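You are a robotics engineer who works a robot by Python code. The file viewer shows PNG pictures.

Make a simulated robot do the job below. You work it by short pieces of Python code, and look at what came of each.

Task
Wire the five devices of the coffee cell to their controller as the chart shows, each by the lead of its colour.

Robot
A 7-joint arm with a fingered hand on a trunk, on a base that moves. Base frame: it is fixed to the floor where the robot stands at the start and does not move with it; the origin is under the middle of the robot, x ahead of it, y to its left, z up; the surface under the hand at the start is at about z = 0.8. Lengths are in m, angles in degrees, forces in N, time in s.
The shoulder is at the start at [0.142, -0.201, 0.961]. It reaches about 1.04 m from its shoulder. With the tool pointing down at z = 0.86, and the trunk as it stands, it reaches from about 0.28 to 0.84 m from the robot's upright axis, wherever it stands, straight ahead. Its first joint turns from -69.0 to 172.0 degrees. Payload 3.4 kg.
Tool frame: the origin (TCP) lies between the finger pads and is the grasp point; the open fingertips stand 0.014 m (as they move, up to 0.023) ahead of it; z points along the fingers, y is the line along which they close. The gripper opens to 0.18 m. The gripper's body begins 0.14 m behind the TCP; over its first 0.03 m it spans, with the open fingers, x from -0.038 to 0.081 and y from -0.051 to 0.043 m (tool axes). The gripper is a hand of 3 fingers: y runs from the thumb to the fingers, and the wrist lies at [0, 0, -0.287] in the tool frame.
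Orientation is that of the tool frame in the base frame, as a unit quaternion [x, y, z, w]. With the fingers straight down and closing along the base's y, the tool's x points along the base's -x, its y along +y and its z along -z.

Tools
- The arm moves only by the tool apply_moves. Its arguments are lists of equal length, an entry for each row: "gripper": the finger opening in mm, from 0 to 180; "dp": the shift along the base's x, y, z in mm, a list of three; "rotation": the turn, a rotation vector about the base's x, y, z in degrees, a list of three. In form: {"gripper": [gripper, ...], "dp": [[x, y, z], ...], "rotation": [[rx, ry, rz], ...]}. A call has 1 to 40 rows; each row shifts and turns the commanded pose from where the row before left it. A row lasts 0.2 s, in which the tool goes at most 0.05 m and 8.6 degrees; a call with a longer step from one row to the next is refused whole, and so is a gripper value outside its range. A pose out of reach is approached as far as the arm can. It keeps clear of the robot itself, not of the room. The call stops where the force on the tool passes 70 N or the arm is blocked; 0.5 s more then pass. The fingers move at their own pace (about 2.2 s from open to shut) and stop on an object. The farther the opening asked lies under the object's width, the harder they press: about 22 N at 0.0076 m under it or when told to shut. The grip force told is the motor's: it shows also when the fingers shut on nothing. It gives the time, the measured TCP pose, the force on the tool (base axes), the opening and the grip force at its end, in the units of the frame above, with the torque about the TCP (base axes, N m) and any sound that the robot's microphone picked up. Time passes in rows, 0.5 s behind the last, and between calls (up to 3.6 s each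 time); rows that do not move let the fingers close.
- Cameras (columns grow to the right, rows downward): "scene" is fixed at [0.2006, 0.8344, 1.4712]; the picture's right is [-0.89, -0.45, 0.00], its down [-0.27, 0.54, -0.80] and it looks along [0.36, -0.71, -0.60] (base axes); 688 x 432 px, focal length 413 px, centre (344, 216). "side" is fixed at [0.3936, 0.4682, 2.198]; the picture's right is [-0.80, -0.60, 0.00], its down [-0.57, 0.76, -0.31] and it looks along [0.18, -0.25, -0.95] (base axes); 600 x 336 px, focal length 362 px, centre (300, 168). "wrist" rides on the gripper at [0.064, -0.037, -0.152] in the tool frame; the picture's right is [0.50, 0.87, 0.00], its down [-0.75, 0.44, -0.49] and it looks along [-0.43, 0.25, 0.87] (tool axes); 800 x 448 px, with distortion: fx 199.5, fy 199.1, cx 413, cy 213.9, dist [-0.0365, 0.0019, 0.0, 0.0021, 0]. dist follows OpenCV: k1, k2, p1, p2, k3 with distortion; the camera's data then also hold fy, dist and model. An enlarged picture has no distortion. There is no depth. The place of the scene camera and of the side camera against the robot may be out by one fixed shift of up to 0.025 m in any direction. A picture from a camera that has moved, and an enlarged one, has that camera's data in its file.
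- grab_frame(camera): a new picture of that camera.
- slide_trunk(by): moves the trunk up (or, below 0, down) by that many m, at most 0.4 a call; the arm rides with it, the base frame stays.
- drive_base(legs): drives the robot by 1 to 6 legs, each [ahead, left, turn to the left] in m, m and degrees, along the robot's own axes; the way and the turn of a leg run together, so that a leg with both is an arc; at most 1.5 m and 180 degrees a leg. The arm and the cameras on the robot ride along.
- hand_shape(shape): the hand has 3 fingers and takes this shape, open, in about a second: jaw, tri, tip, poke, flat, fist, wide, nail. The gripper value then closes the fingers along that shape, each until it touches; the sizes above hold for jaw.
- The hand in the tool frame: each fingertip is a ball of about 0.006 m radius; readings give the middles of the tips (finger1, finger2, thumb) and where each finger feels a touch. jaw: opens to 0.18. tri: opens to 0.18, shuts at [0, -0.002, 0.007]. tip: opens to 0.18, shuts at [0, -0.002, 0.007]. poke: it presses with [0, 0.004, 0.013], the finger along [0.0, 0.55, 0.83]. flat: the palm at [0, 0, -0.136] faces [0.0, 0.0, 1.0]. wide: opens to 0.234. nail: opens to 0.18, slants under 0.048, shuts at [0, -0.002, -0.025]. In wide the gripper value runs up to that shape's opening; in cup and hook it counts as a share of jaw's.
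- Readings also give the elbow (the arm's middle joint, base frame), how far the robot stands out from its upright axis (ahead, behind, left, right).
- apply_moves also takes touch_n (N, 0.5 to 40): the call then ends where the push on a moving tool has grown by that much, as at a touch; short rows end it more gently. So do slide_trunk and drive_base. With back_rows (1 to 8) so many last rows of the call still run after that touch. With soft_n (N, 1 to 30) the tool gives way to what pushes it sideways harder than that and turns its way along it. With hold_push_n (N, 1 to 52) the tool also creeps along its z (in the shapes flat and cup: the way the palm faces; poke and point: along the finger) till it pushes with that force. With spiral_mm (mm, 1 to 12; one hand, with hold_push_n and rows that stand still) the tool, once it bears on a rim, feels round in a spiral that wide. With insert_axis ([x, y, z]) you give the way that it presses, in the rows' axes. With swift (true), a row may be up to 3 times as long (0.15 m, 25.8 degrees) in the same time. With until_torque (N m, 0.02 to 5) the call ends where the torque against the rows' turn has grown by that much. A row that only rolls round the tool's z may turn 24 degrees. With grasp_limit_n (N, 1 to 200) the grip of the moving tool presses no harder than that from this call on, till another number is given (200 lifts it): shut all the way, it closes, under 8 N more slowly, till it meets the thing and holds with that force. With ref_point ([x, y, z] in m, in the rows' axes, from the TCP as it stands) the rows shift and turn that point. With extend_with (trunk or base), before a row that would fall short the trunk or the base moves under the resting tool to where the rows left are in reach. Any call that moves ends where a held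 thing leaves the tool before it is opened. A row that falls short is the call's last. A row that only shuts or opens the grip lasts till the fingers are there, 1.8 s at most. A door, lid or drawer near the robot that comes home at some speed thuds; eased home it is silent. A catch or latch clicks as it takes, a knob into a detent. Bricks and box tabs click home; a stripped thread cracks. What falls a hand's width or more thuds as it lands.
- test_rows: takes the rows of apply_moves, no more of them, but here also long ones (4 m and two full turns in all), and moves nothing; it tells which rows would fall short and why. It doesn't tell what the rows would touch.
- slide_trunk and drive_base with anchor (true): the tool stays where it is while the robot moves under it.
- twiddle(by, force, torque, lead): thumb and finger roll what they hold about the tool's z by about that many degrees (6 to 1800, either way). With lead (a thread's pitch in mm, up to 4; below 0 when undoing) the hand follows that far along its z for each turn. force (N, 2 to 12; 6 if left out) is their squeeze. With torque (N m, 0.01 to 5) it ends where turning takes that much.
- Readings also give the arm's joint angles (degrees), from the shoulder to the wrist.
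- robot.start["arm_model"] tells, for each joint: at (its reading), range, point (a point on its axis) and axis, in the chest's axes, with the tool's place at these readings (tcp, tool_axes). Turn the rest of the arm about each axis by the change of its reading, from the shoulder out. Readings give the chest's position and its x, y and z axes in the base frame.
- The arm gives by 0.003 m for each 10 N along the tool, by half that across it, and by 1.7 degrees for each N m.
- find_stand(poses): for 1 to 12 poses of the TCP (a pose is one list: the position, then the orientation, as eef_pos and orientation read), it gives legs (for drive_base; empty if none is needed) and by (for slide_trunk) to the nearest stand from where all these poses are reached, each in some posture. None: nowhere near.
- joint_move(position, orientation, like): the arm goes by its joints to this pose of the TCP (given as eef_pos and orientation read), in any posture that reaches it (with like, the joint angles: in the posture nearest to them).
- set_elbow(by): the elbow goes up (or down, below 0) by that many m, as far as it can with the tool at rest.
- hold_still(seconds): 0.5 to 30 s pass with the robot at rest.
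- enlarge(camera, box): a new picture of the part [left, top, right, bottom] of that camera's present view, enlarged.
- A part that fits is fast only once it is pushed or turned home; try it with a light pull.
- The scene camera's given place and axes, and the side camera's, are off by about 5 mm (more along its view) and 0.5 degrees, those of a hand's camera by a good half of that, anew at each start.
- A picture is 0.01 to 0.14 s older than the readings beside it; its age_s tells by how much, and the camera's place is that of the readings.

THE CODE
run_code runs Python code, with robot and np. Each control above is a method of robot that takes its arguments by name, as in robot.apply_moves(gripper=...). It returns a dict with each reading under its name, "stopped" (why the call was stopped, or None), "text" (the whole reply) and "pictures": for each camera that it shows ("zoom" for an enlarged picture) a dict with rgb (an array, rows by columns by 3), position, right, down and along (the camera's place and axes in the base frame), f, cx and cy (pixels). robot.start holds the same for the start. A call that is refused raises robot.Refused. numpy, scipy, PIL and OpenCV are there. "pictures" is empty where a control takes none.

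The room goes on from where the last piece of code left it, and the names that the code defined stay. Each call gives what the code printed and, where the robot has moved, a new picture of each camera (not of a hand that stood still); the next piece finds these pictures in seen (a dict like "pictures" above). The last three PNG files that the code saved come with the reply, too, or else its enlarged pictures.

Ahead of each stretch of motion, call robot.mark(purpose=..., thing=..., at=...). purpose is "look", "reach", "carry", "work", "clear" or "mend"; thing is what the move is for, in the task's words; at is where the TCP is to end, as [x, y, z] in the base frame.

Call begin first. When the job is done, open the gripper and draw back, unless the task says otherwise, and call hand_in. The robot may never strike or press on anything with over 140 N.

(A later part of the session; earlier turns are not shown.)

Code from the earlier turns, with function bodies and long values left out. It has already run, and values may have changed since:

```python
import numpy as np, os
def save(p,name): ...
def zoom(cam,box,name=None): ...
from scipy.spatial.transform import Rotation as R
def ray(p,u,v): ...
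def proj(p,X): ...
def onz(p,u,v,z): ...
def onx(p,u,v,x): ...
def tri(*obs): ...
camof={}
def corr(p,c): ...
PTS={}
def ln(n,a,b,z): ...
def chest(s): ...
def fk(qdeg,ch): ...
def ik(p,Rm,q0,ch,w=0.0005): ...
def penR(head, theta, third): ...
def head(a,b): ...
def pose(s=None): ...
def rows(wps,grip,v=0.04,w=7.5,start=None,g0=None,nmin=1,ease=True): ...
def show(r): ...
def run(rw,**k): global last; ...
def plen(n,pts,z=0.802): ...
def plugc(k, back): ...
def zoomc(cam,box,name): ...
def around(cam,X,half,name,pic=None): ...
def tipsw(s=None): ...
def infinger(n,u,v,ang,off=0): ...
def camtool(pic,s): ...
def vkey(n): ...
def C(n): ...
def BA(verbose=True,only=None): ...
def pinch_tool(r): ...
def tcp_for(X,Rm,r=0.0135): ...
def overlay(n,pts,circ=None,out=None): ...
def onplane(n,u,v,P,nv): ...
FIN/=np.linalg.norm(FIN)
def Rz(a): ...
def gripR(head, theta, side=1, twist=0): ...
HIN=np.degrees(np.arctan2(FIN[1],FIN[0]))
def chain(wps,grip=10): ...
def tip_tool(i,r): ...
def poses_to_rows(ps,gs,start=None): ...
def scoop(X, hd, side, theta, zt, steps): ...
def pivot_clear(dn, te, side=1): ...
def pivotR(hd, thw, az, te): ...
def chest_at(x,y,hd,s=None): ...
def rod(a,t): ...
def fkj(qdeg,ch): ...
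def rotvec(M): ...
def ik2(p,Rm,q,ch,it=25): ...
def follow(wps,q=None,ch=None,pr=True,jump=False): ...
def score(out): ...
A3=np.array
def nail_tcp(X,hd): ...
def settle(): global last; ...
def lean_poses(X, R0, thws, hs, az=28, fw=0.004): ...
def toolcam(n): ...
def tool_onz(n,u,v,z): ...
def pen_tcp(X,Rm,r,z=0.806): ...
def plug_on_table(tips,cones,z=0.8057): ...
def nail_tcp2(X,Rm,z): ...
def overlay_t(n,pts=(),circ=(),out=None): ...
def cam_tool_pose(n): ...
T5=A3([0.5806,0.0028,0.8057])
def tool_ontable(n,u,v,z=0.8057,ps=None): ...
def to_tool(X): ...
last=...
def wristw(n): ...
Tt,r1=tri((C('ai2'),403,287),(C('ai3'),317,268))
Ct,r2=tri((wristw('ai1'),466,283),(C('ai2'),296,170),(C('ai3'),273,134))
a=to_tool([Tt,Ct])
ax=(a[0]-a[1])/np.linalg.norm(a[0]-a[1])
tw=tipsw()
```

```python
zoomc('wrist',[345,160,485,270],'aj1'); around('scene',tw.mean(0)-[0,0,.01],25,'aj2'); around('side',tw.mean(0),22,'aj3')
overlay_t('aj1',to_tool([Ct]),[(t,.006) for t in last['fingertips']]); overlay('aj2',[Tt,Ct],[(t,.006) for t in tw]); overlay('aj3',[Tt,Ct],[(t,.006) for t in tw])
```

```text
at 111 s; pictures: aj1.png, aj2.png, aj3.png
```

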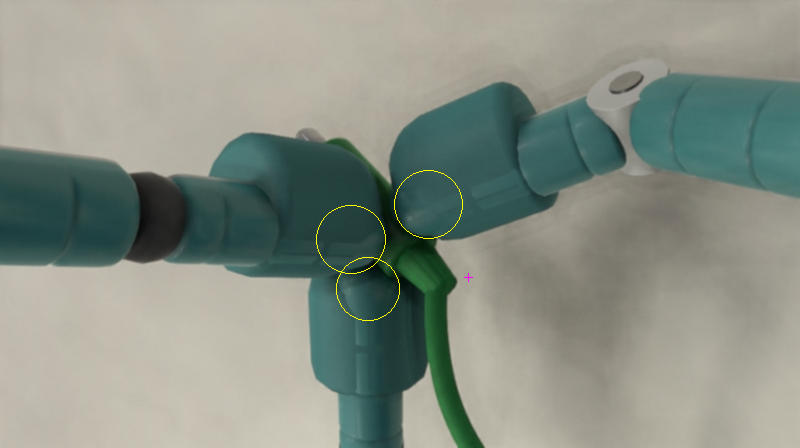

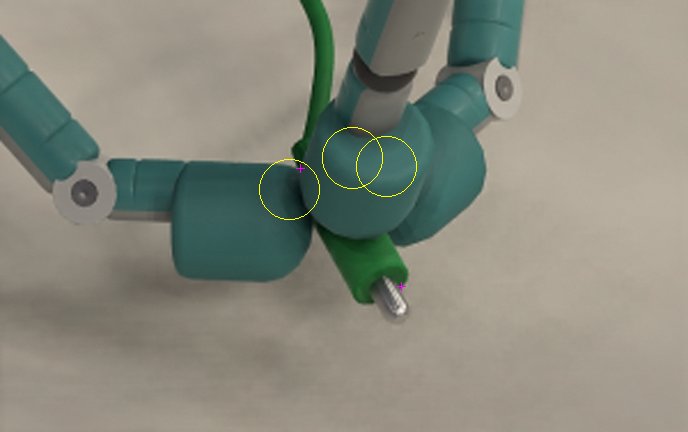

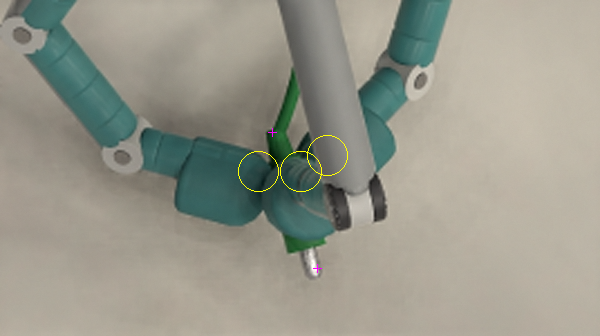

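```python
def inhand(tip_obs,cone_obs,L=0.0455):
    cams=lambda n: wristw(n) if camof[n]=='wrist' else C(n)
    Tt,r1=tri(*[(cams(n),u,v) for n,u,v in tip_obs]); Ct,r2=tri(*[(cams(n),u,v) for n,u,v in cone_obs])
    a=to_tool([Tt,Ct]); ax=(a[0]-a[1])/np.linalg.norm(a[0]-a[1])
    print('tip',(a[0]*1000).round(1),r1,'cone',(a[1]*1000).round(1),r2,'len',round(np.linalg.norm(Tt-Ct)*1000,1),'axis',ax,'theta',round(np.degrees(np.arcsin(ax[2])),1))
    return a[0],ax
tip_t,ax_t=inhand([('aj1',303,132),('aj2',401,316),('aj3',314,276)],[('aj1',446,285),('aj2',301,150),('aj3',275,134)])
```

```text
tip [  1.3 -19.6   0.3] [0.7, 0.4, 0.6] cone [  2.3  11.8 -32.2] [1.2, 0.8, 0.8] len 45.2 axis [-0.0211 -0.695   0.7187] theta 45.9
at 111 s; pictures: none, as the robot has not moved
```

```python
def alignR(ax,hd=None,pitch=0,roll=0,upt=(0,-1,0)):
    # hand orientation that puts the tool-frame axis ax along heading hd, with tool direction upt uppermost
    hd=HIN if hd is None else hd; ax=A3(ax)/np.linalg.norm(ax); u=A3(upt,float); u=u-(u@ax)*ax; u/=np.linalg.norm(u)
    A=np.stack([ax,np.cross(u,ax),u],1)
    B=R.from_euler('ZYX',[hd,-pitch,roll],degrees=True).as_matrix()
    return B@A.T
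def tcp_tip(X,Rm,tip): return A3(X)-Rm@tip
Ri=alignR(ax_t); Hole=PTS['LAMP'].copy()
p,Rm=pose()
w=[(tcp_tip([0.605,-0.01,0.865],alignR(ax_t,115,-14),tip_t),alignR(ax_t,115,-14)),(tcp_tip([0.68,-0.07,0.872],alignR(ax_t,50,-6),tip_t),alignR(ax_t,50,-6)),(tcp_tip(Hole-FIN*0.04+[0,0,0.006],alignR(ax_t,2),tip_t),alignR(ax_t,2)),(tcp_tip(Hole-FIN*0.012,Ri,tip_t),Ri)]
rw=rows(w,0,v=0.02,w=8); t=robot.test_rows(**rw); print(len(rw['dp']),t['text']); o=follow(w)
robot.mark(purpose="carry",thing="green lead, first plug to HATCH LAMP",at=[float(x) for x in tcp_tip(Hole+FIN*0.009,Ri,tip_t)])
if 'every row' in t['text']: run(rw); settle()
```

```text
22 every row is in reach
fingertips at the last pose, as now bent (base frame): [[0.743, -0.153, 0.841], [0.744, -0.132, 0.841], [0.747, -0.143, 0.851]]
[ -38.  130.   54.   57.  -38.   99. -111.] err 0.0 margin 12 elbow [ 0.31 -0.21  1.07] wrist [ 0.67 -0.17  1.1 ]
[-21. 111.  43.  82. -46.  59. -52.] err 0.0 margin 21 elbow [ 0.19 -0.28  1.05] wrist [ 0.54 -0.22  1.08]
[-10. 119.  27.  91. -85.  35.  23.] err 0.0 margin 28 elbow [ 0.2  -0.26  1.11] wrist [ 0.53 -0.14  1.03]
[-15. 124.  29.  87. -87.  35.  31.] err 0.0 margin 23 elbow [ 0.23 -0.24  1.12] wrist [ 0.56 -0.13  1.02]
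clock: 115.5
eef_pos: [0.7635, -0.1452, 0.8248]
orientation: [-0.632, 0.671, -0.288, 0.258]
ft_force: [0.1, -0.4, 0.2]
moment: [0.02, -0.01, -0.01]
opening: 0.0112
grasp_force: 14.4
shape: nail
fingertips: [[0.0098, 0.0044, -0.0266], [-0.0102, 0.0032, -0.0271], [-0.0008, -0.0065, -0.029]]
touch: [[0.0057, 0.0054, -0.0247], [-0.0057, 0.0049, -0.0247], [0.0001, -0.0035, -0.0237]]
joint angles: [-27.0, 116.7, 51.0, 87.6, -96.8, 46.3, 31.5]
elbow: [0.2295, -0.2609, 1.067]
joints allow a turn about the tool's z of: [140.0, -200.0]
trunk travel left (down, up): [-0.075, 0.468]
robot x, y, heading: [-0.0833, 0.2728, 0.2]
stands out: [0.851, 0.264, 0.257, 0.615]
chest position: [0.0491, 0.2667, 0.9674]
chest axes: [[0.9082, 0.0041, -0.4184], [-0.0019, 1.0, 0.0056], [0.4184, -0.0043, 0.9082]]
at 116 s; pictures: scene, wrist, side
```

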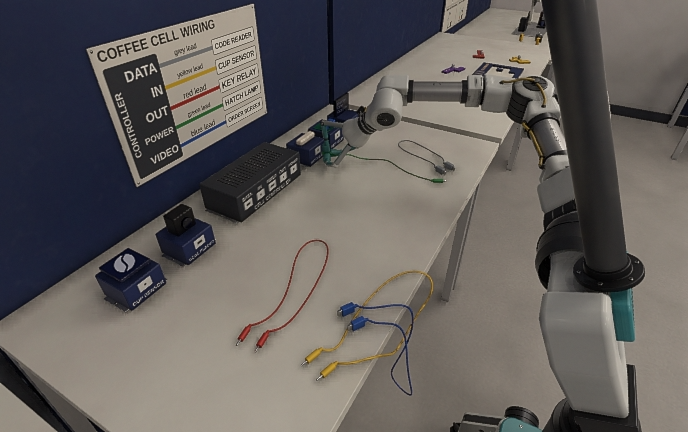

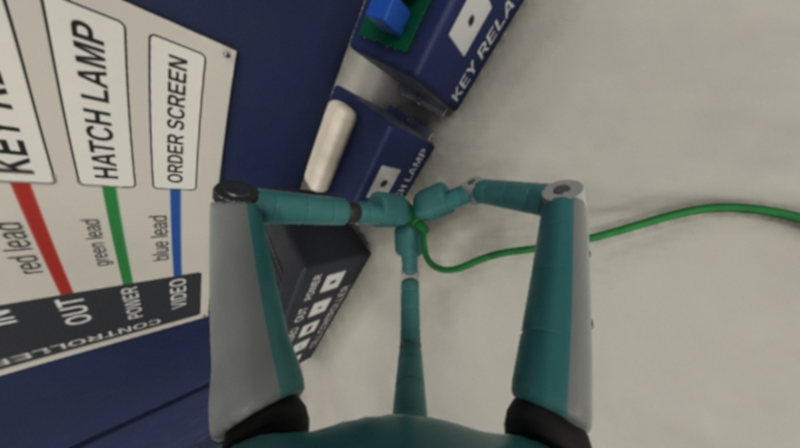

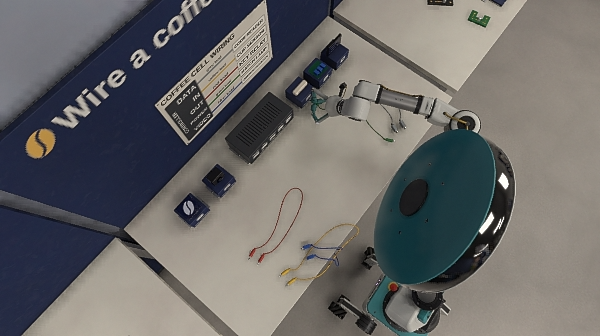

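```python
def look(tag,X,hw=(45,18,16)):
    around('wrist',X,hw[0],tag+'1'); around('scene',X,hw[1],tag+'2'); around('side',X,hw[2],tag+'3')
p,Rm=pose(); Tw=p+Rm@tip_t; print(Tw,Hole,Rm@ax_t)
look('ak',Hole-FIN*0.012)
overlay_t('ak1',[tip_t,to_tool(Hole)[0]]); overlay('ak2',[Tw,Hole]); overlay('ak3',[Tw,Hole])
```

```text
[ 0.7774 -0.1473  0.8386] [ 0.7899 -0.1475  0.8389] [ 0.9989 -0.0458 -0.007 ]
at 116 s; pictures: ak1.png, ak2.png, ak3.png
```

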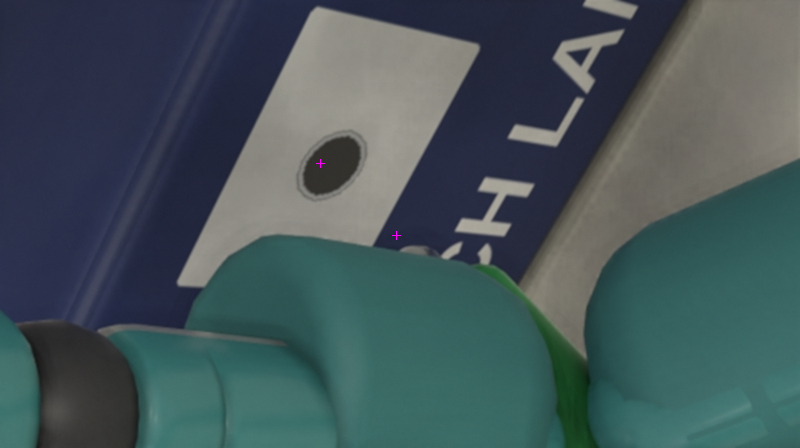

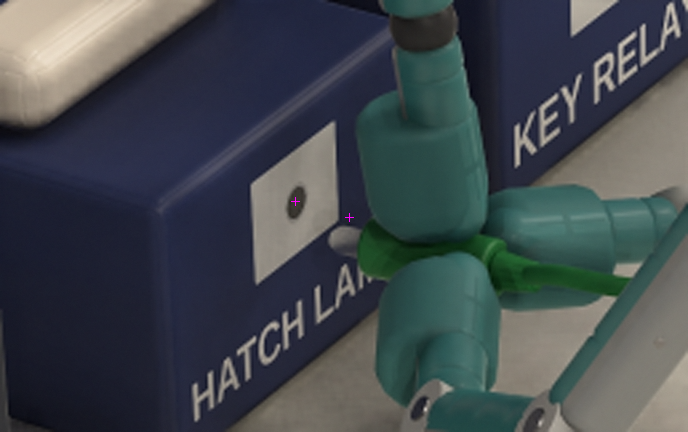

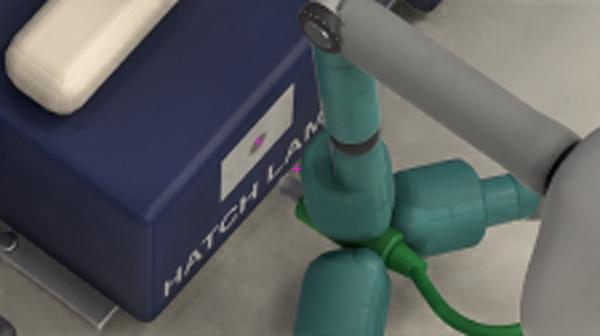

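```python
zoomc('wrist',[385,190,455,260],'ak4')
H2,r=tri((wristw('ak1'),332,165),(C('ak2'),296,202),(C('ak3'),258,143)); print('hole',H2,r)
print('hole by wrist on the face',onplane_w:=(lambda o,d:o+d*((Hole-o)@FIN)/(d@FIN))(*ray(wristw('ak1'),332,165)))
for e in [(362,134),(302,196)]: print((lambda o,d:o+d*((Hole-o)@FIN)/(d@FIN))(*ray(wristw('ak1'),*e))-onplane_w)
for e in [(356,140),(307,191)]: print((lambda o,d:o+d*((Hole-o)@FIN)/(d@FIN))(*ray(wristw('ak1'),*e))-onplane_w)
tip2,ax2=inhand([('ak2',329,240),('ak3',281,184)],[('ak2',540,277),('ak3',418,267)])
p,Rm=pose(); print(p+Rm@tip2,Rm@ax2)
overlay_t('ak1',[tip2]); overlay_t('ak4',[tip2-ax2*0.0455,tip2-ax2*0.0374],[(t,.006) for t in last['fingertips']])
```

```text
hole [ 0.7898 -0.1476  0.8383] [0.5, 0.5, 0.3]
hole by wrist on the face [ 0.7899 -0.1475  0.8374]
[-0.0002 -0.0039 -0.0018]
[0.0002 0.0039 0.0018]
[-0.0001 -0.0031 -0.0014]
[0.0001 0.0032 0.0015]
tip [ -3.8 -18.4   3.2] [0.3, 0.3] cone [  0.4  11.  -30.8] [0.9, 0.9] len 45.1 axis [-0.0937 -0.6511  0.7532] theta 48.9
[ 0.779  -0.1423  0.8357] [ 0.9976  0.0262 -0.0638]
at 116 s; pictures: ak1.png, ak4.png
```

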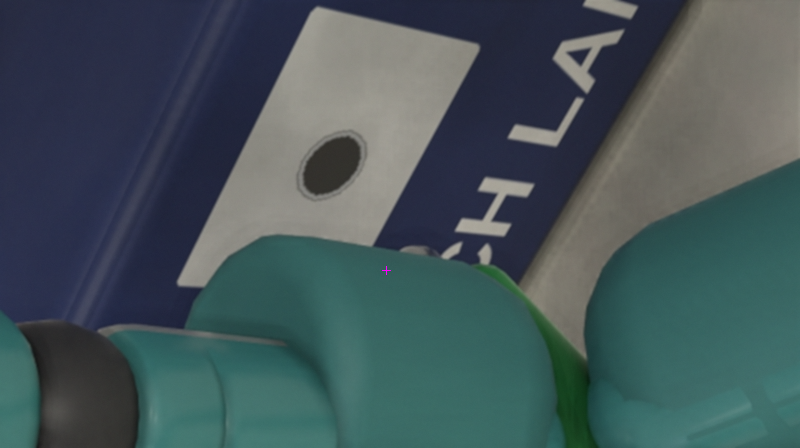

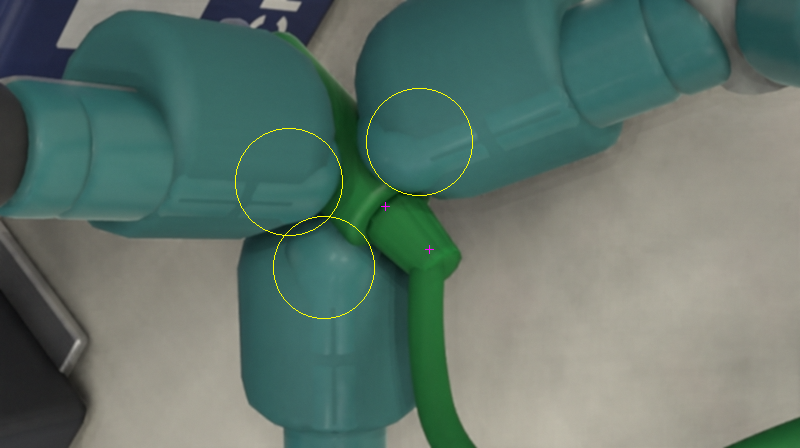

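```python
tip2,ax2=inhand([('ak2',329,240),('ak3',281,184),('ak1',406,260)],[('ak2',540,277),('ak3',418,267),('ak4',437,258)])
Hole=H2.copy(); Ri=alignR(ax2)
print(np.degrees(rotvec(Ri@pose()[1].T)))
run(rows([(tcp_tip(Hole-FIN*0.005,Ri,tip2),Ri)],0,v=0.003,w=2)); settle()
```

```text
tip [ -2.7 -17.7   4.6] [0.9, 0.4, 0.7] cone [  0.2  11.3 -31.3] [0.6, 1.4, 1.0] len 46.3 axis [-0.0629 -0.6284  0.7754] theta 50.8
[-2.4383 -5.3935 -1.9593]
clock: 117.8
eef_pos: [0.7714, -0.1475, 0.8276]
orientation: [-0.611, 0.663, -0.337, 0.272]
ft_force: [0.2, -0.8, -0.9]
moment: [0.01, 0.01, -0.01]
opening: 0.0118
grasp_force: 13.7
shape: nail
fingertips: [[0.0098, 0.0044, -0.0266], [-0.0102, 0.0032, -0.0271], [-0.0008, -0.0065, -0.029]]
touch: [[0.0052, 0.0054, -0.0249], [-0.0068, 0.005, -0.0253], [-0.0004, -0.0034, -0.0249]]
joint angles: [-26.0, 116.5, 49.8, 91.8, -108.3, 44.1, 42.6]
elbow: [0.2246, -0.2621, 1.0645]
joints allow a turn about the tool's z of: [130.0, -220.0]
trunk travel left (down, up): [-0.075, 0.468]
robot x, y, heading: [-0.0832, 0.2728, 0.2]
stands out: [0.846, 0.264, 0.257, 0.618]
chest position: [0.0491, 0.2667, 0.9674]
chest axes: [[0.9083, 0.0042, -0.4183], [-0.002, 1.0, 0.0056], [0.4184, -0.0042, 0.9083]]
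at 118 s; pictures: scene, wrist, side
```

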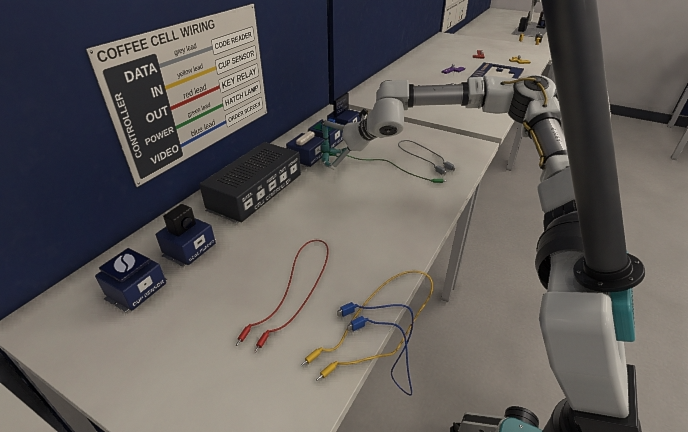

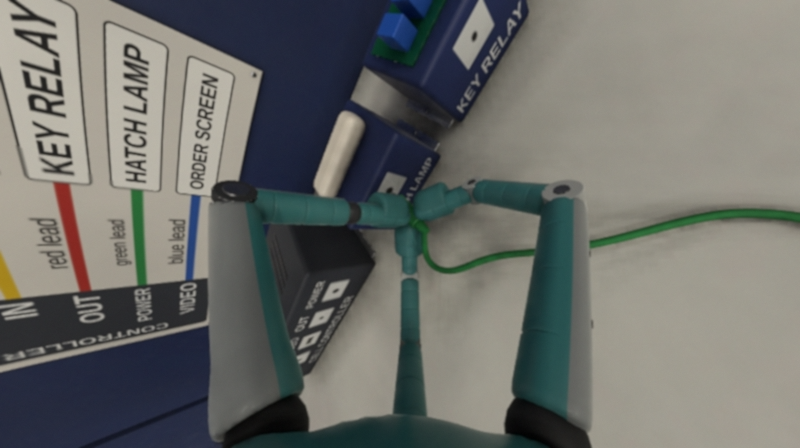

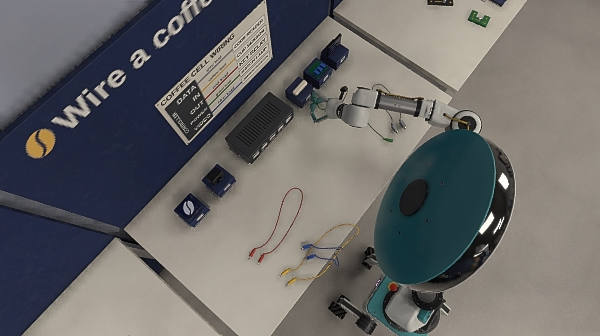

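```python
p,Rm=pose(); Tw=p+Rm@tip2; print(Tw-Hole)
look('al',Hole-FIN*0.008,(40,16,14))
overlay_t('al1',[tip2,to_tool(Hole)[0]]); overlay('al2',[Tw,Hole,Tw-Rm@ax2*0.0455]); overlay('al3',[Tw,Hole,Tw-Rm@ax2*0.0455])
```

```text
[-0.0034  0.0019  0.0003]
at 118 s; pictures: al1.png, al2.png, al3.png
```

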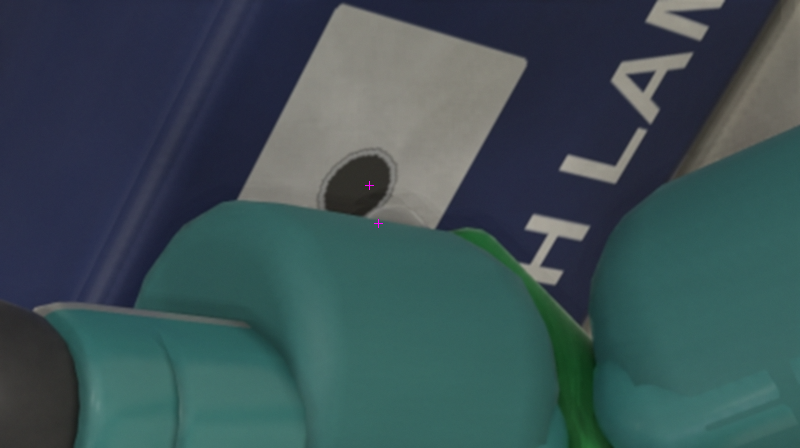

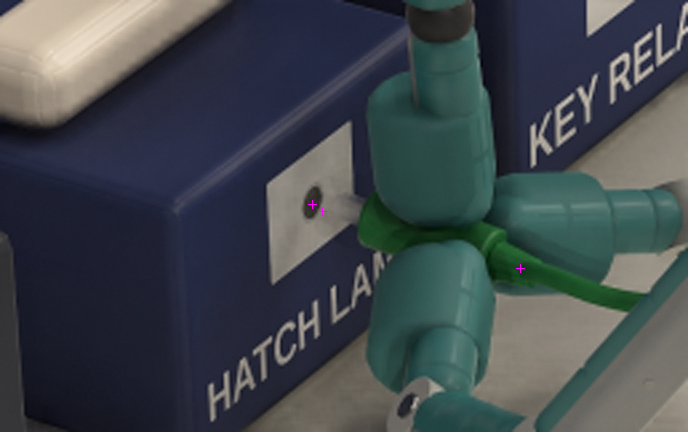

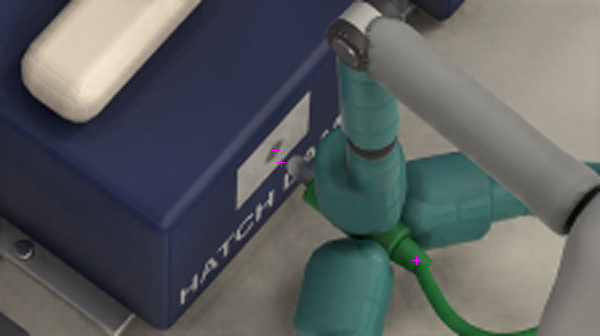

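```python
LAT=np.cross([0,0,1.],FIN)
def rel(tip_obs,hole_obs,H=None):
    # offset of the tip from the hole; each camera is first shifted so that it sees the hole where the map has it
    H=Hole if H is None else H; cams={}
    for n,u,v in hole_obs:
        q=dict(wristw(n) if camof[n]=='wrist' else C(n)); o,d=ray(q,u,v); q['position']=q['position']+(H-o)-d*((H-o)@d); cams[n]=q
    X,r=tri(*[(cams[n],u,v) for n,u,v in tip_obs]); d=X-H
    print('in, left, up (mm):',(A3([d@FIN,d@LAT,d[2]])*1000).round(1),r); return d
d=rel([('al1',390,224),('al2',327,205),('al3',286,160)],[('al1',358,185),('al2',312,202),('al3',274,152)])
```

```text
in, left, up (mm): [-4.3  0.3  0.1] [1.1, 0.7, 0.5]
at 118 s; pictures: none, as the robot has not moved
```

```python
def push(steps,touch,g=0.,dirv=None,**k):
    global last
    dirv=FIN if dirv is None else dirv; p0=pose()[0]
    last=robot.apply_moves(gripper=[g]*len(steps),dp=[list(dirv*s) for s in steps],rotation=[[0,0,0]]*len(steps),touch_n=touch,**k)
    d=(pose()[0]-p0)*1000
    print('moved in,left,up',A3([d@FIN,d@LAT,d[2]]).round(1),'F',last['ft_force'],'|',last['stopped'],'|',[l for l in last['text'].split('\n') if any(x in l for x in ['sound','click','heard','fingertips','touch:','grasp_f','opening'])])
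    return last
robot.mark(purpose="work",thing="green lead, plug into HATCH LAMP",at=[float(x) for x in pose()[0]+FIN*0.0135])
push([2,2,2,2,2,1.5,1.5,1.5,1.5],9); print(last['text'])
```

```text
moved in,left,up [11.  -0.4  0. ] F [-1.2, 0.6, 1.4] | stopped in row 9: the force on the tool changed by as much as was asked; the commanded pose now lies on the row's line, as far along as the tool got | ['opening: 0.0125', 'grasp_force: 14.0', 'fingertips: [[0.0102, 0.0031, -0.0269], [-0.0102, 0.0032, -0.0271], [0.0001, -0.0075, -0.0293]]', 'touch: [[0.0059, 0.0046, -0.0253], [-0.0045, 0.0041, -0.0249], [0.0011, -0.0056, -0.0248]]']
clock: 120.8
eef_pos: [0.7824, -0.1483, 0.8277]
orientation: [-0.61, 0.663, -0.336, 0.273]
ft_force: [-1.2, 0.6, 1.4]
moment: [-0.03, 0.0, 0.02]
opening: 0.0125
grasp_force: 14.0
shape: nail
fingertips: [[0.0102, 0.0031, -0.0269], [-0.0102, 0.0032, -0.0271], [0.0001, -0.0075, -0.0293]]
touch: [[0.0059, 0.0046, -0.0253], [-0.0045, 0.0041, -0.0249], [0.0011, -0.0056, -0.0248]]
joint angles: [-27.0, 118.1, 49.7, 89.4, -107.1, 42.7, 41.8]
elbow: [0.2335, -0.2567, 1.0712]
joints allow a turn about the tool's z of: [130.0, -210.0]
trunk travel left (down, up): [-0.074, 0.468]
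robot x, y, heading: [-0.0833, 0.2728, 0.2]
stands out: [0.857, 0.264, 0.257, 0.613]
chest position: [0.0488, 0.267, 0.9674]
chest axes: [[0.9084, 0.0044, -0.418], [-0.0023, 1.0, 0.0054], [0.4181, -0.0039, 0.9084]]
stopped in row 9: the force on the tool changed by as much as was asked; the commanded pose now lies on the row's line, as far along as the tool got
at 121 s; pictures: scene, wrist, side
```

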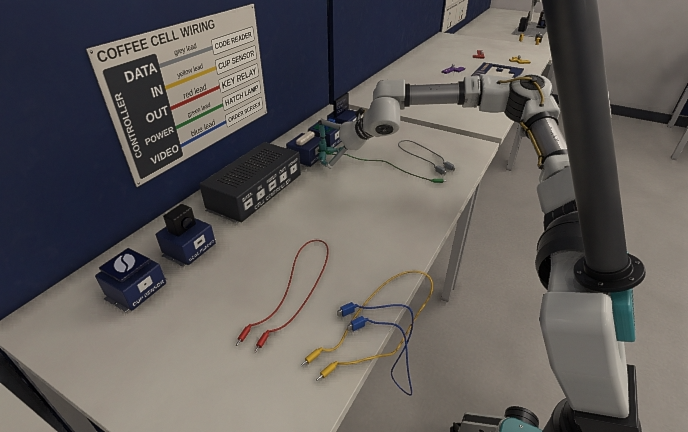

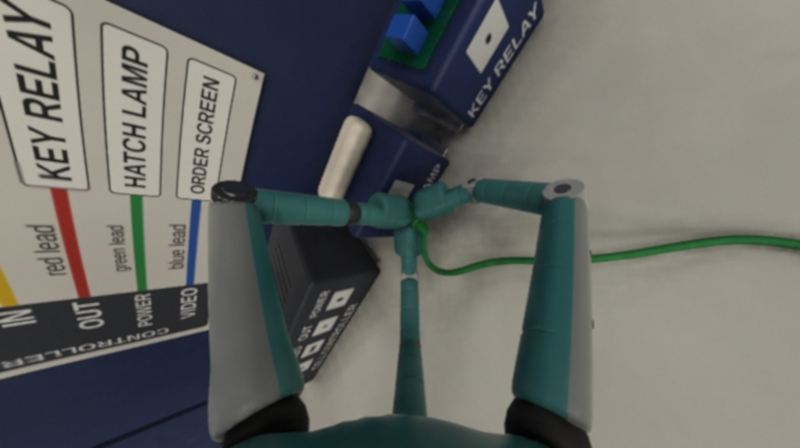

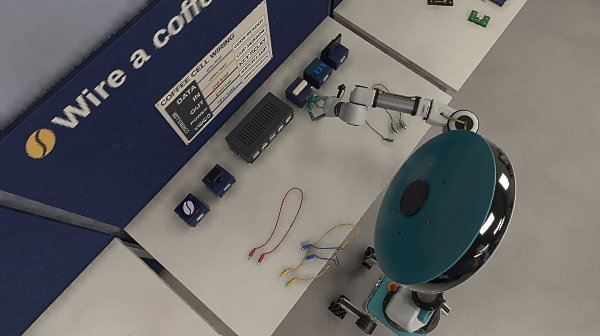

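```python
look('am',Hole-FIN*0.01,(40,16,14))
p,Rm=pose()
overlay_t('am1',[to_tool(Hole)[0]]); overlay('am2',[Hole,Hole-FIN*0.0374]); overlay('am3',[Hole,Hole-FIN*0.0374])
```

```text
at 121 s; pictures: am1.png, am2.png, am3.png
```

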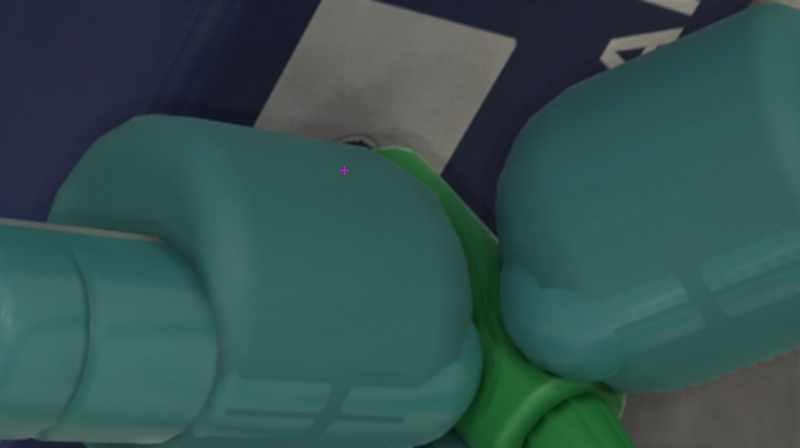

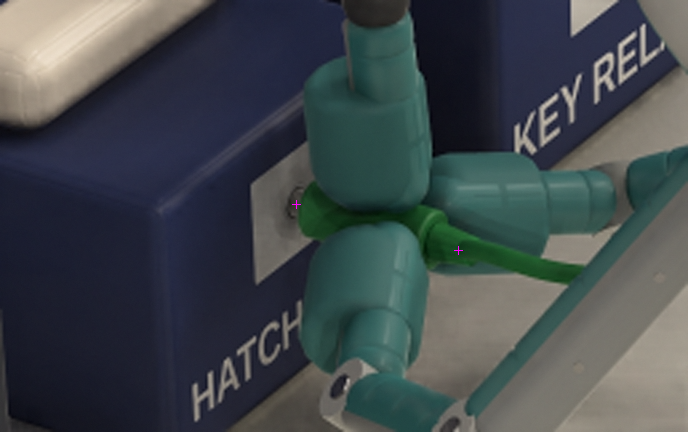

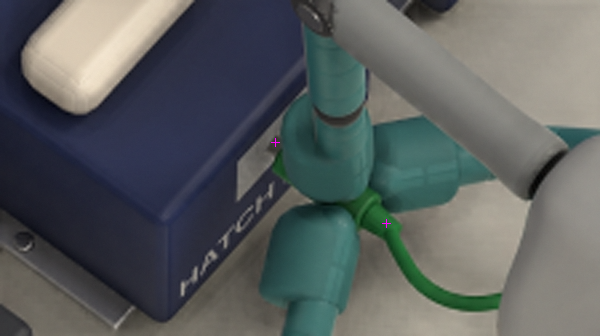

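```python
push([1,1.5,1.5,1.5,1.2,1.2,1.2,1],20,grasp_limit_n=20); print(last['text'])
```

```text
moved in,left,up [ 5.  -0.8 -0.5] F [-9.8, 0.2, 1.7] | None | ['opening: 0.0125', 'grasp_force: 20.0', 'fingertips: [[0.0096, 0.0038, -0.0268], [-0.0092, 0.0053, -0.0274], [0.0005, -0.0057, -0.0319]]', 'touch: [[0.0065, 0.0048, -0.0235], [-0.0053, 0.0056, -0.0236], [-0.0005, -0.003, -0.025]]', 'heard: snap']
clock: 122.8
eef_pos: [0.7874, -0.1493, 0.8272]
orientation: [-0.61, 0.663, -0.337, 0.273]
ft_force: [-9.8, 0.2, 1.7]
moment: [0.02, -0.13, 0.02]
opening: 0.0125
grasp_force: 20.0
shape: nail
fingertips: [[0.0096, 0.0038, -0.0268], [-0.0092, 0.0053, -0.0274], [0.0005, -0.0057, -0.0319]]
touch: [[0.0065, 0.0048, -0.0235], [-0.0053, 0.0056, -0.0236], [-0.0005, -0.003, -0.025]]
joint angles: [-27.8, 119.1, 49.7, 87.7, -106.3, 42.1, 41.2]
elbow: [0.2399, -0.2526, 1.0706]
joints allow a turn about the tool's z of: [130.0, -210.0]
trunk travel left (down, up): [-0.074, 0.468]
robot x, y, heading: [-0.0833, 0.2728, 0.2]
stands out: [0.863, 0.264, 0.257, 0.609]
chest position: [0.048, 0.2667, 0.9675]
chest axes: [[0.909, 0.0041, -0.4168], [-0.002, 1.0, 0.0053], [0.4169, -0.004, 0.909]]
heard: snap
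at 123 s; pictures: scene, wrist, side
```

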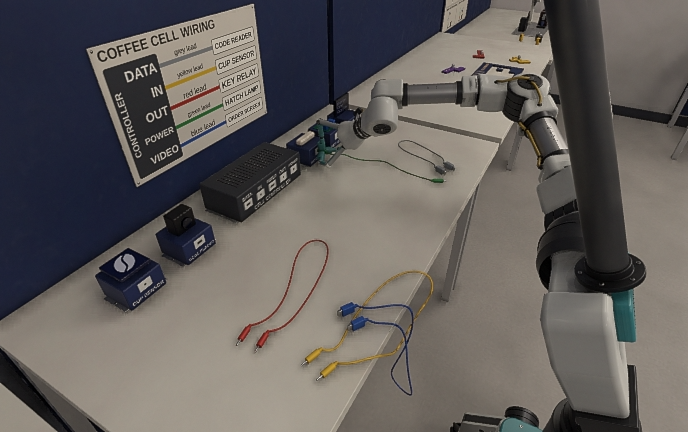

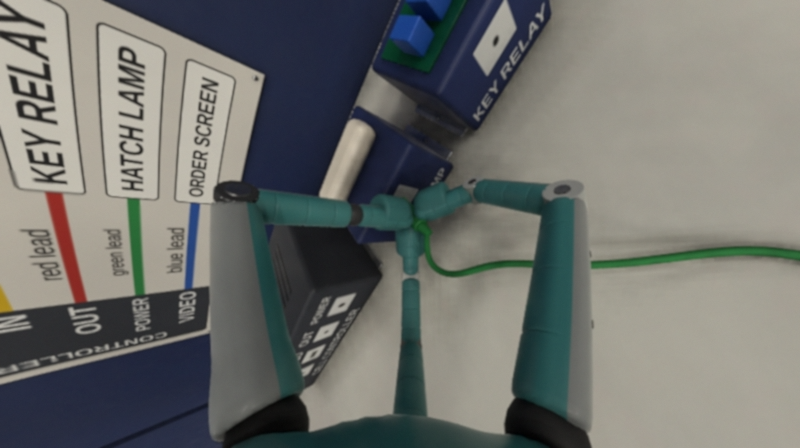

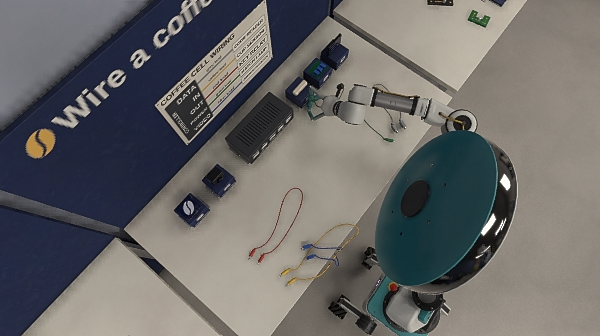

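```python
look('an',Hole-FIN*0.01,(40,16,14))
overlay_t('an1',[to_tool(Hole)[0]]); overlay('an2',[Hole,Hole-FIN*0.0374]); overlay('an3',[Hole,Hole-FIN*0.0374])
```

```text
at 123 s; pictures: an1.png, an2.png, an3.png
```

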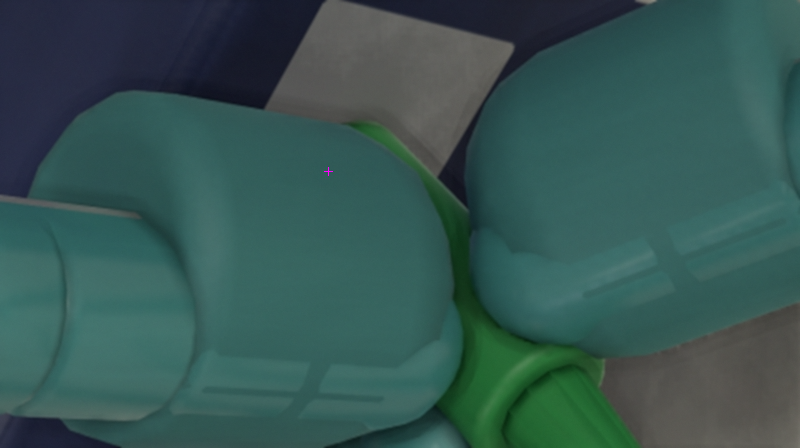

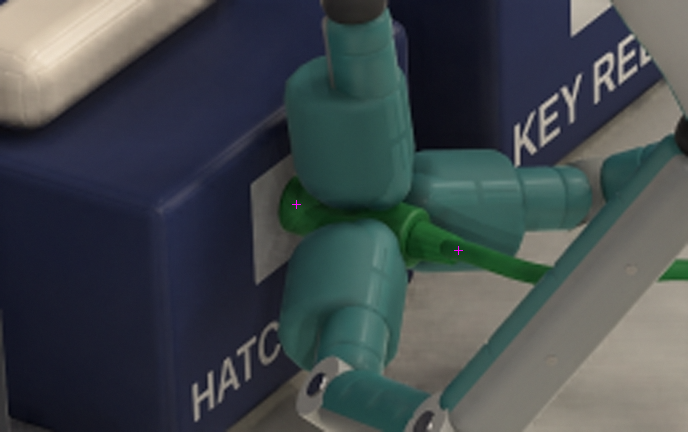

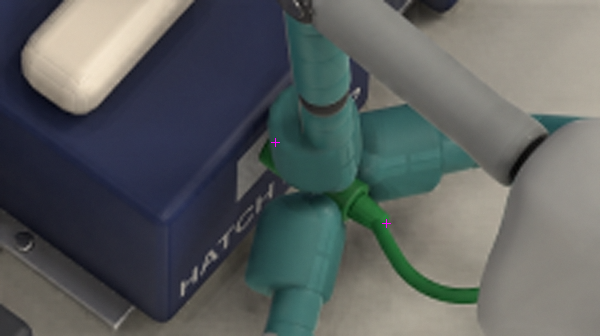

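```python
def shift(steps,g=0.,dirv=None,**k):
    global last
    dirv=FIN if dirv is None else dirv; p0=pose()[0]
    last=robot.apply_moves(gripper=[g]*len(steps),dp=[list(dirv*s) for s in steps],rotation=[[0,0,0]]*len(steps),**k)
    d=(pose()[0]-p0)*1000
    print('moved in,left,up',A3([d@FIN,d@LAT,d[2]]).round(1),'F',last['ft_force'],last.get('mean force'),'|',last['stopped'],'|',[l for l in last['text'].split('\n') if any(x in l for x in ['heard','fingertips','touch:','grasp_f'])])
shift([-2.5,-2.5,-1.2,0,0,0])
```

```text
moved in,left,up [-1.9  0.7 -0.5] F [1.1, -2.1, 2.7] [0.83, -1.71, 2.53] | None | ['grasp_force: 19.8', 'fingertips: [[0.0096, 0.0038, -0.0268], [-0.0104, 0.0035, -0.0269], [-0.0001, -0.006, -0.0306]]', 'touch: [[0.0049, 0.0058, -0.0233], [-0.0052, 0.0046, -0.0239], [-0.0006, -0.0038, -0.0241]]']
at 124 s; pictures: scene, wrist, side
```

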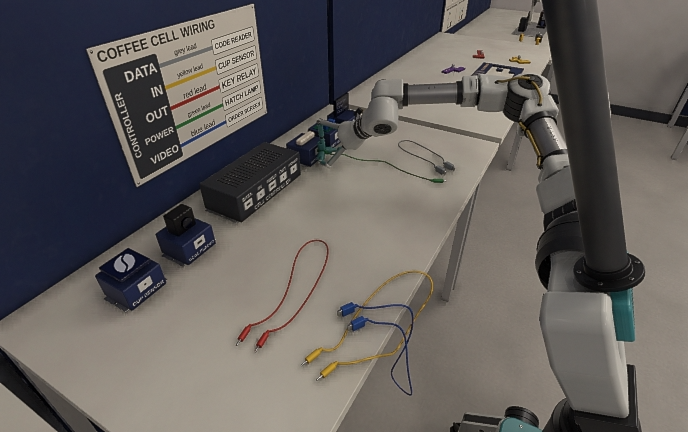

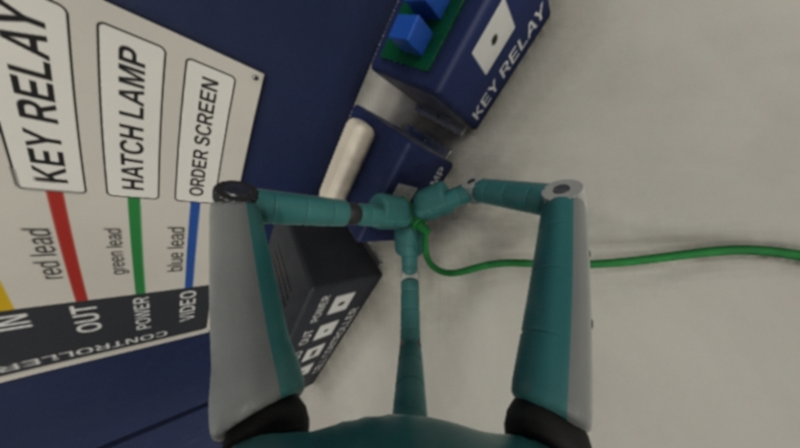

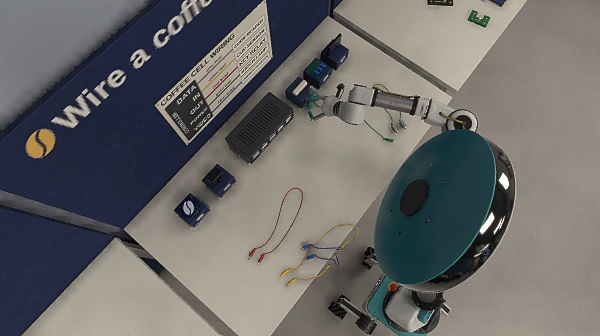

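```python
shift([-1.5,0,0,0])
around('scene',Hole-FIN*0.01,16,'ao2'); overlay('ao2',[Hole,Hole-FIN*0.0374])
```

```text
moved in,left,up [ 0.8 -1.1  0.9] F [3.8, -1.5, 3.0] [4.2, -1.53, 1.95] | None | ['grasp_force: 20.5', 'fingertips: [[0.0099, 0.0029, -0.0258], [-0.0104, 0.0035, -0.0269], [-0.0007, -0.0062, -0.0305]]', 'touch: [[0.0042, 0.0045, -0.0228], [-0.0052, 0.0035, -0.0243], [-0.0007, -0.0045, -0.0236]]']
at 125 s; pictures: scene, wrist, side, ao2.png
```

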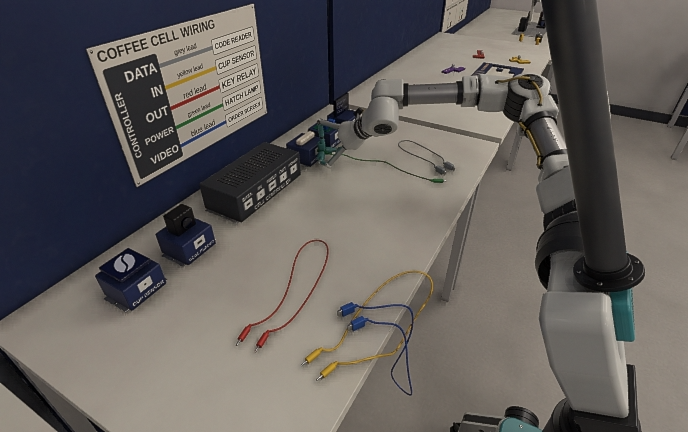

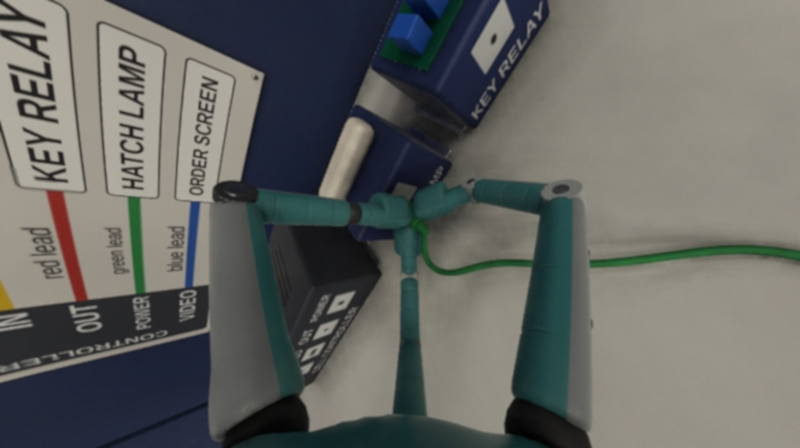

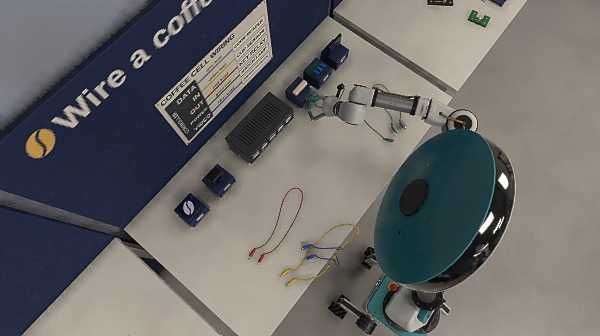

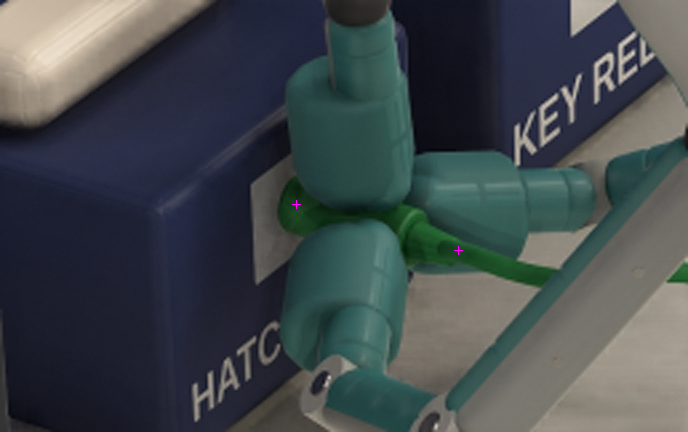

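```python
def release(g=26,up=0.05,back=0.05,extra=None):
    global last
    rw=dict(gripper=[20.,float(g)],dp=[list(FIN*1.5),list(-FIN*3)],rotation=[[0,0,0]]*2)
    p,Rm=pose(); p1=p-FIN*0.0015
    r2=rows([(p1-FIN*0.012+[0,0,0.012],Rm),(p1-FIN*back+[0,0,up],Rm)]+(extra or []),g,v=0.025,start=(p1,Rm))
    last=robot.apply_moves(**{k:rw[k]+r2[k] for k in rw},grasp_limit_n=200); print(last['stopped'],last['eef_pos'],[l for l in last['text'].split('\n') if 'heard' in l])
p,Rm=pose(); robot.mark(purpose="clear",thing="green lead at HATCH LAMP",at=[float(x) for x in p-FIN*0.06+[0,0,0.06]])
release(28,0.06,0.06)
```

```text
None [0.7243, -0.146, 0.8889] []
at 127 s; pictures: scene, wrist, side
```

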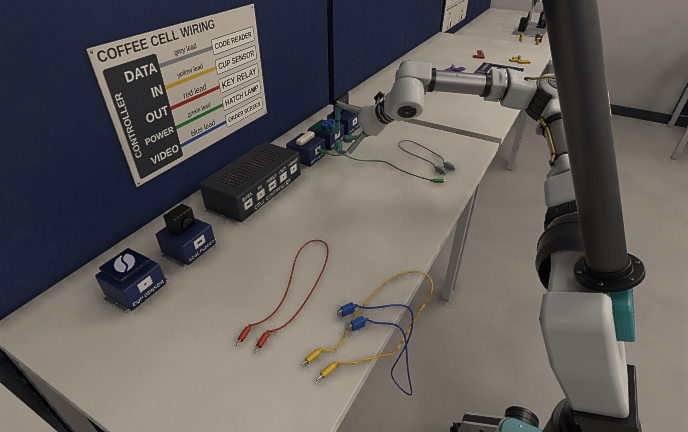

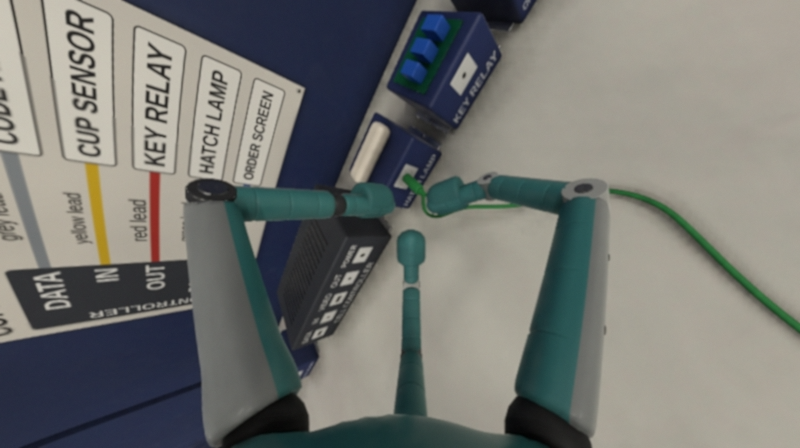

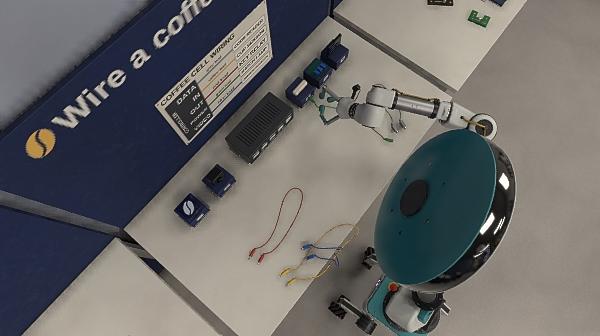

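```python
around('scene',Hole-FIN*0.02,22,'ap1'); around('scene',A3([0.43,-0.245,0.806]),27,'ap2'); around('side',A3([0.44,-0.245,0.806]),32,'ap3')
overlay('ap1',[Hole,Hole-FIN*0.0374])
for n in ['ap2','ap3']: overlay(n,[PTS[k] for k in ['N1t','N1c','G1c','G2c']])
```

```text
at 127 s; pictures: ap1.png, ap2.png, ap3.png
```

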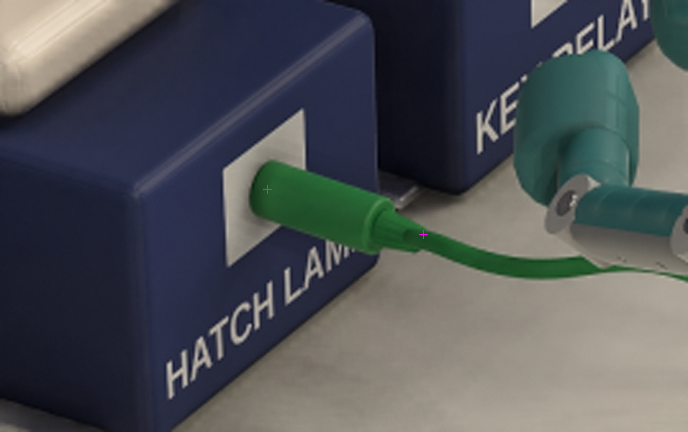

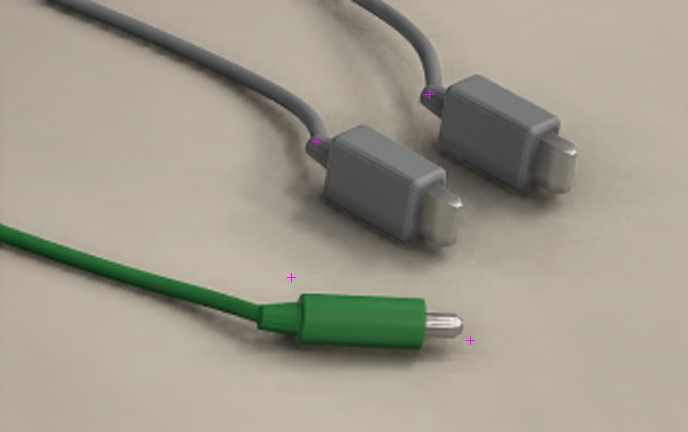

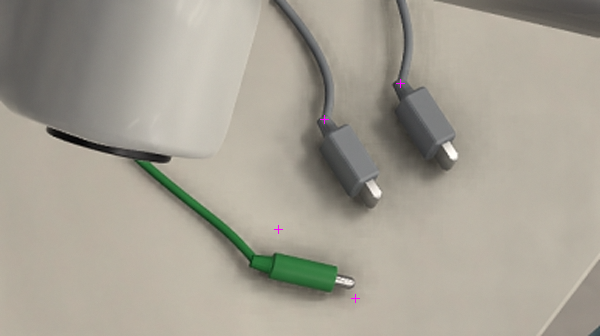

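```python
Ts,f5,hdn=plug_on_table([('ap2',462,326),('ap3',354,284)],[('ap2',259,317),('ap3',253,261)]); T5=Ts.mean(0); hdn%=360; print(T5,hdn)
GT={}
for k,(t2,c2,t3,c3) in {'G1':((455,222),(312,145),(378,199),(324,122)),'G2':((572,165),(427,95),(453,160),(400,85))}.items():
    a,r=tri((C('ap2'),*t2),(C('ap3'),*t3)); b,r2=tri((C('ap2'),*c2),(C('ap3'),*c3)); GT[k]=(a,b); print(k,a,r,b,r2,np.linalg.norm(a-b),np.degrees(np.arctan2(*(a-b)[1::-1])))
def nail_links(p,Rm,r):
    out=[]
    for a in np.radians([30,150,270]):
        e=A3([np.cos(a),np.sin(a),0]); out.append([p+Rm@(e*rr+[0,0,zz]) for rr,zz in [(r,-0.025),(r+0.035,-0.036),(r+0.060,-0.081)]])
    return np.array(out)
def segdist(a,b,c,d,n=15):
    s=np.linspace(0,1,n)[:,None]; P=a+(b-a)*s; Q=c+(d-c)*s
    return np.linalg.norm(P[:,None]-Q[None],axis=2).min()
for dh in [0,-10,10]:
    Xg=T5-f5*0.032; Rp=penR(hdn+dh,28,'thumb'); po=pen_tcp(Xg-f5*0.003,Rp,0.020,0.808); L=nail_links(po,Rp,0.020)
    print(dh,[round(min(segdist(L[i,j],L[i,j+1],*GT['G1']) for j in range(2))*1000,1) for i in range(3)],L[1,:2])
Rp=penR(hdn,28,'thumb'); po=pen_tcp(Xg-f5*0.003,Rp,0.020,0.808)
p,Rm=pose()
w=[(p+(po-p)*0.35+[0,0.0,0.04],penR(70,35,'thumb')),(p+(po-p)*0.75+[0,0,0.06],penR(140,25,'thumb')),(po+[0,0,0.03],Rp),(po,Rp)]
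o=follow(w); print(robot.test_rows(**chain(w,28))['text'])
```

```text
tips [[0.3909, -0.2116], [0.3917, -0.2123]] len [0.0466 0.0454]
[ 0.3913 -0.2119  0.8057] 202.81130533744832
G1 [ 0.4049 -0.2525  0.8075] [0.1, 0.1] [ 0.4449 -0.269   0.8089] [0.5, 0.5] 0.04329100834538222 157.60103154922078
G2 [ 0.3874 -0.2881  0.8092] [0.7, 0.7] [ 0.4271 -0.305   0.8091] [0.4, 0.4] 0.04314887693429208 156.97988544014694
0 [np.float64(71.2), np.float64(38.4), np.float64(46.7)] [[ 0.4304 -0.2143  0.8082]
 [ 0.4611 -0.2342  0.8097]]
-10 [np.float64(72.6), np.float64(30.2), np.float64(51.0)] [[ 0.4275 -0.2152  0.8082]
 [ 0.4543 -0.2402  0.8097]]
10 [np.float64(69.4), np.float64(47.1), np.float64(42.6)] [[ 0.433  -0.2129  0.8082]
 [ 0.4668 -0.2272  0.8097]]
[-25. 113.  49.  60. -41.  89. -80.] err 0.0 margin 26 elbow [ 0.21 -0.27  1.06] wrist [ 0.56 -0.32  1.13]
[ -13.  123.   26.   63.  -47.  110. -148.] err 0.0 margin 5 elbow [ 0.22 -0.25  1.12] wrist [ 0.58 -0.27  1.14]
[ -15.  114.   40.   89.  -76.  115. -172.] err 0.095 margin 0 elbow [ 0.19 -0.27  1.08] wrist [ 0.53 -0.15  1.07]
[ -18.  113.   41.   90.  -78.  114. -172.] err 0.0891 margin 0 elbow [ 0.19 -0.28  1.06] wrist [ 0.53 -0.15  1.04]
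would fall short: row 3, 4 (row 3: joint 6, 7 at its end (1 is at the shoulder); short by 0.041 m and 27.0 degrees; another posture of the arm reaches the last pose; with extend_with the robot looks for a place from which the rows are in reach)
fingertips at the last pose, as now bent (base frame): [[0.415, -0.182, 0.807], [0.429, -0.214, 0.807], [0.398, -0.209, 0.821]]
at 127 s; pictures: scene, wrist, side
```

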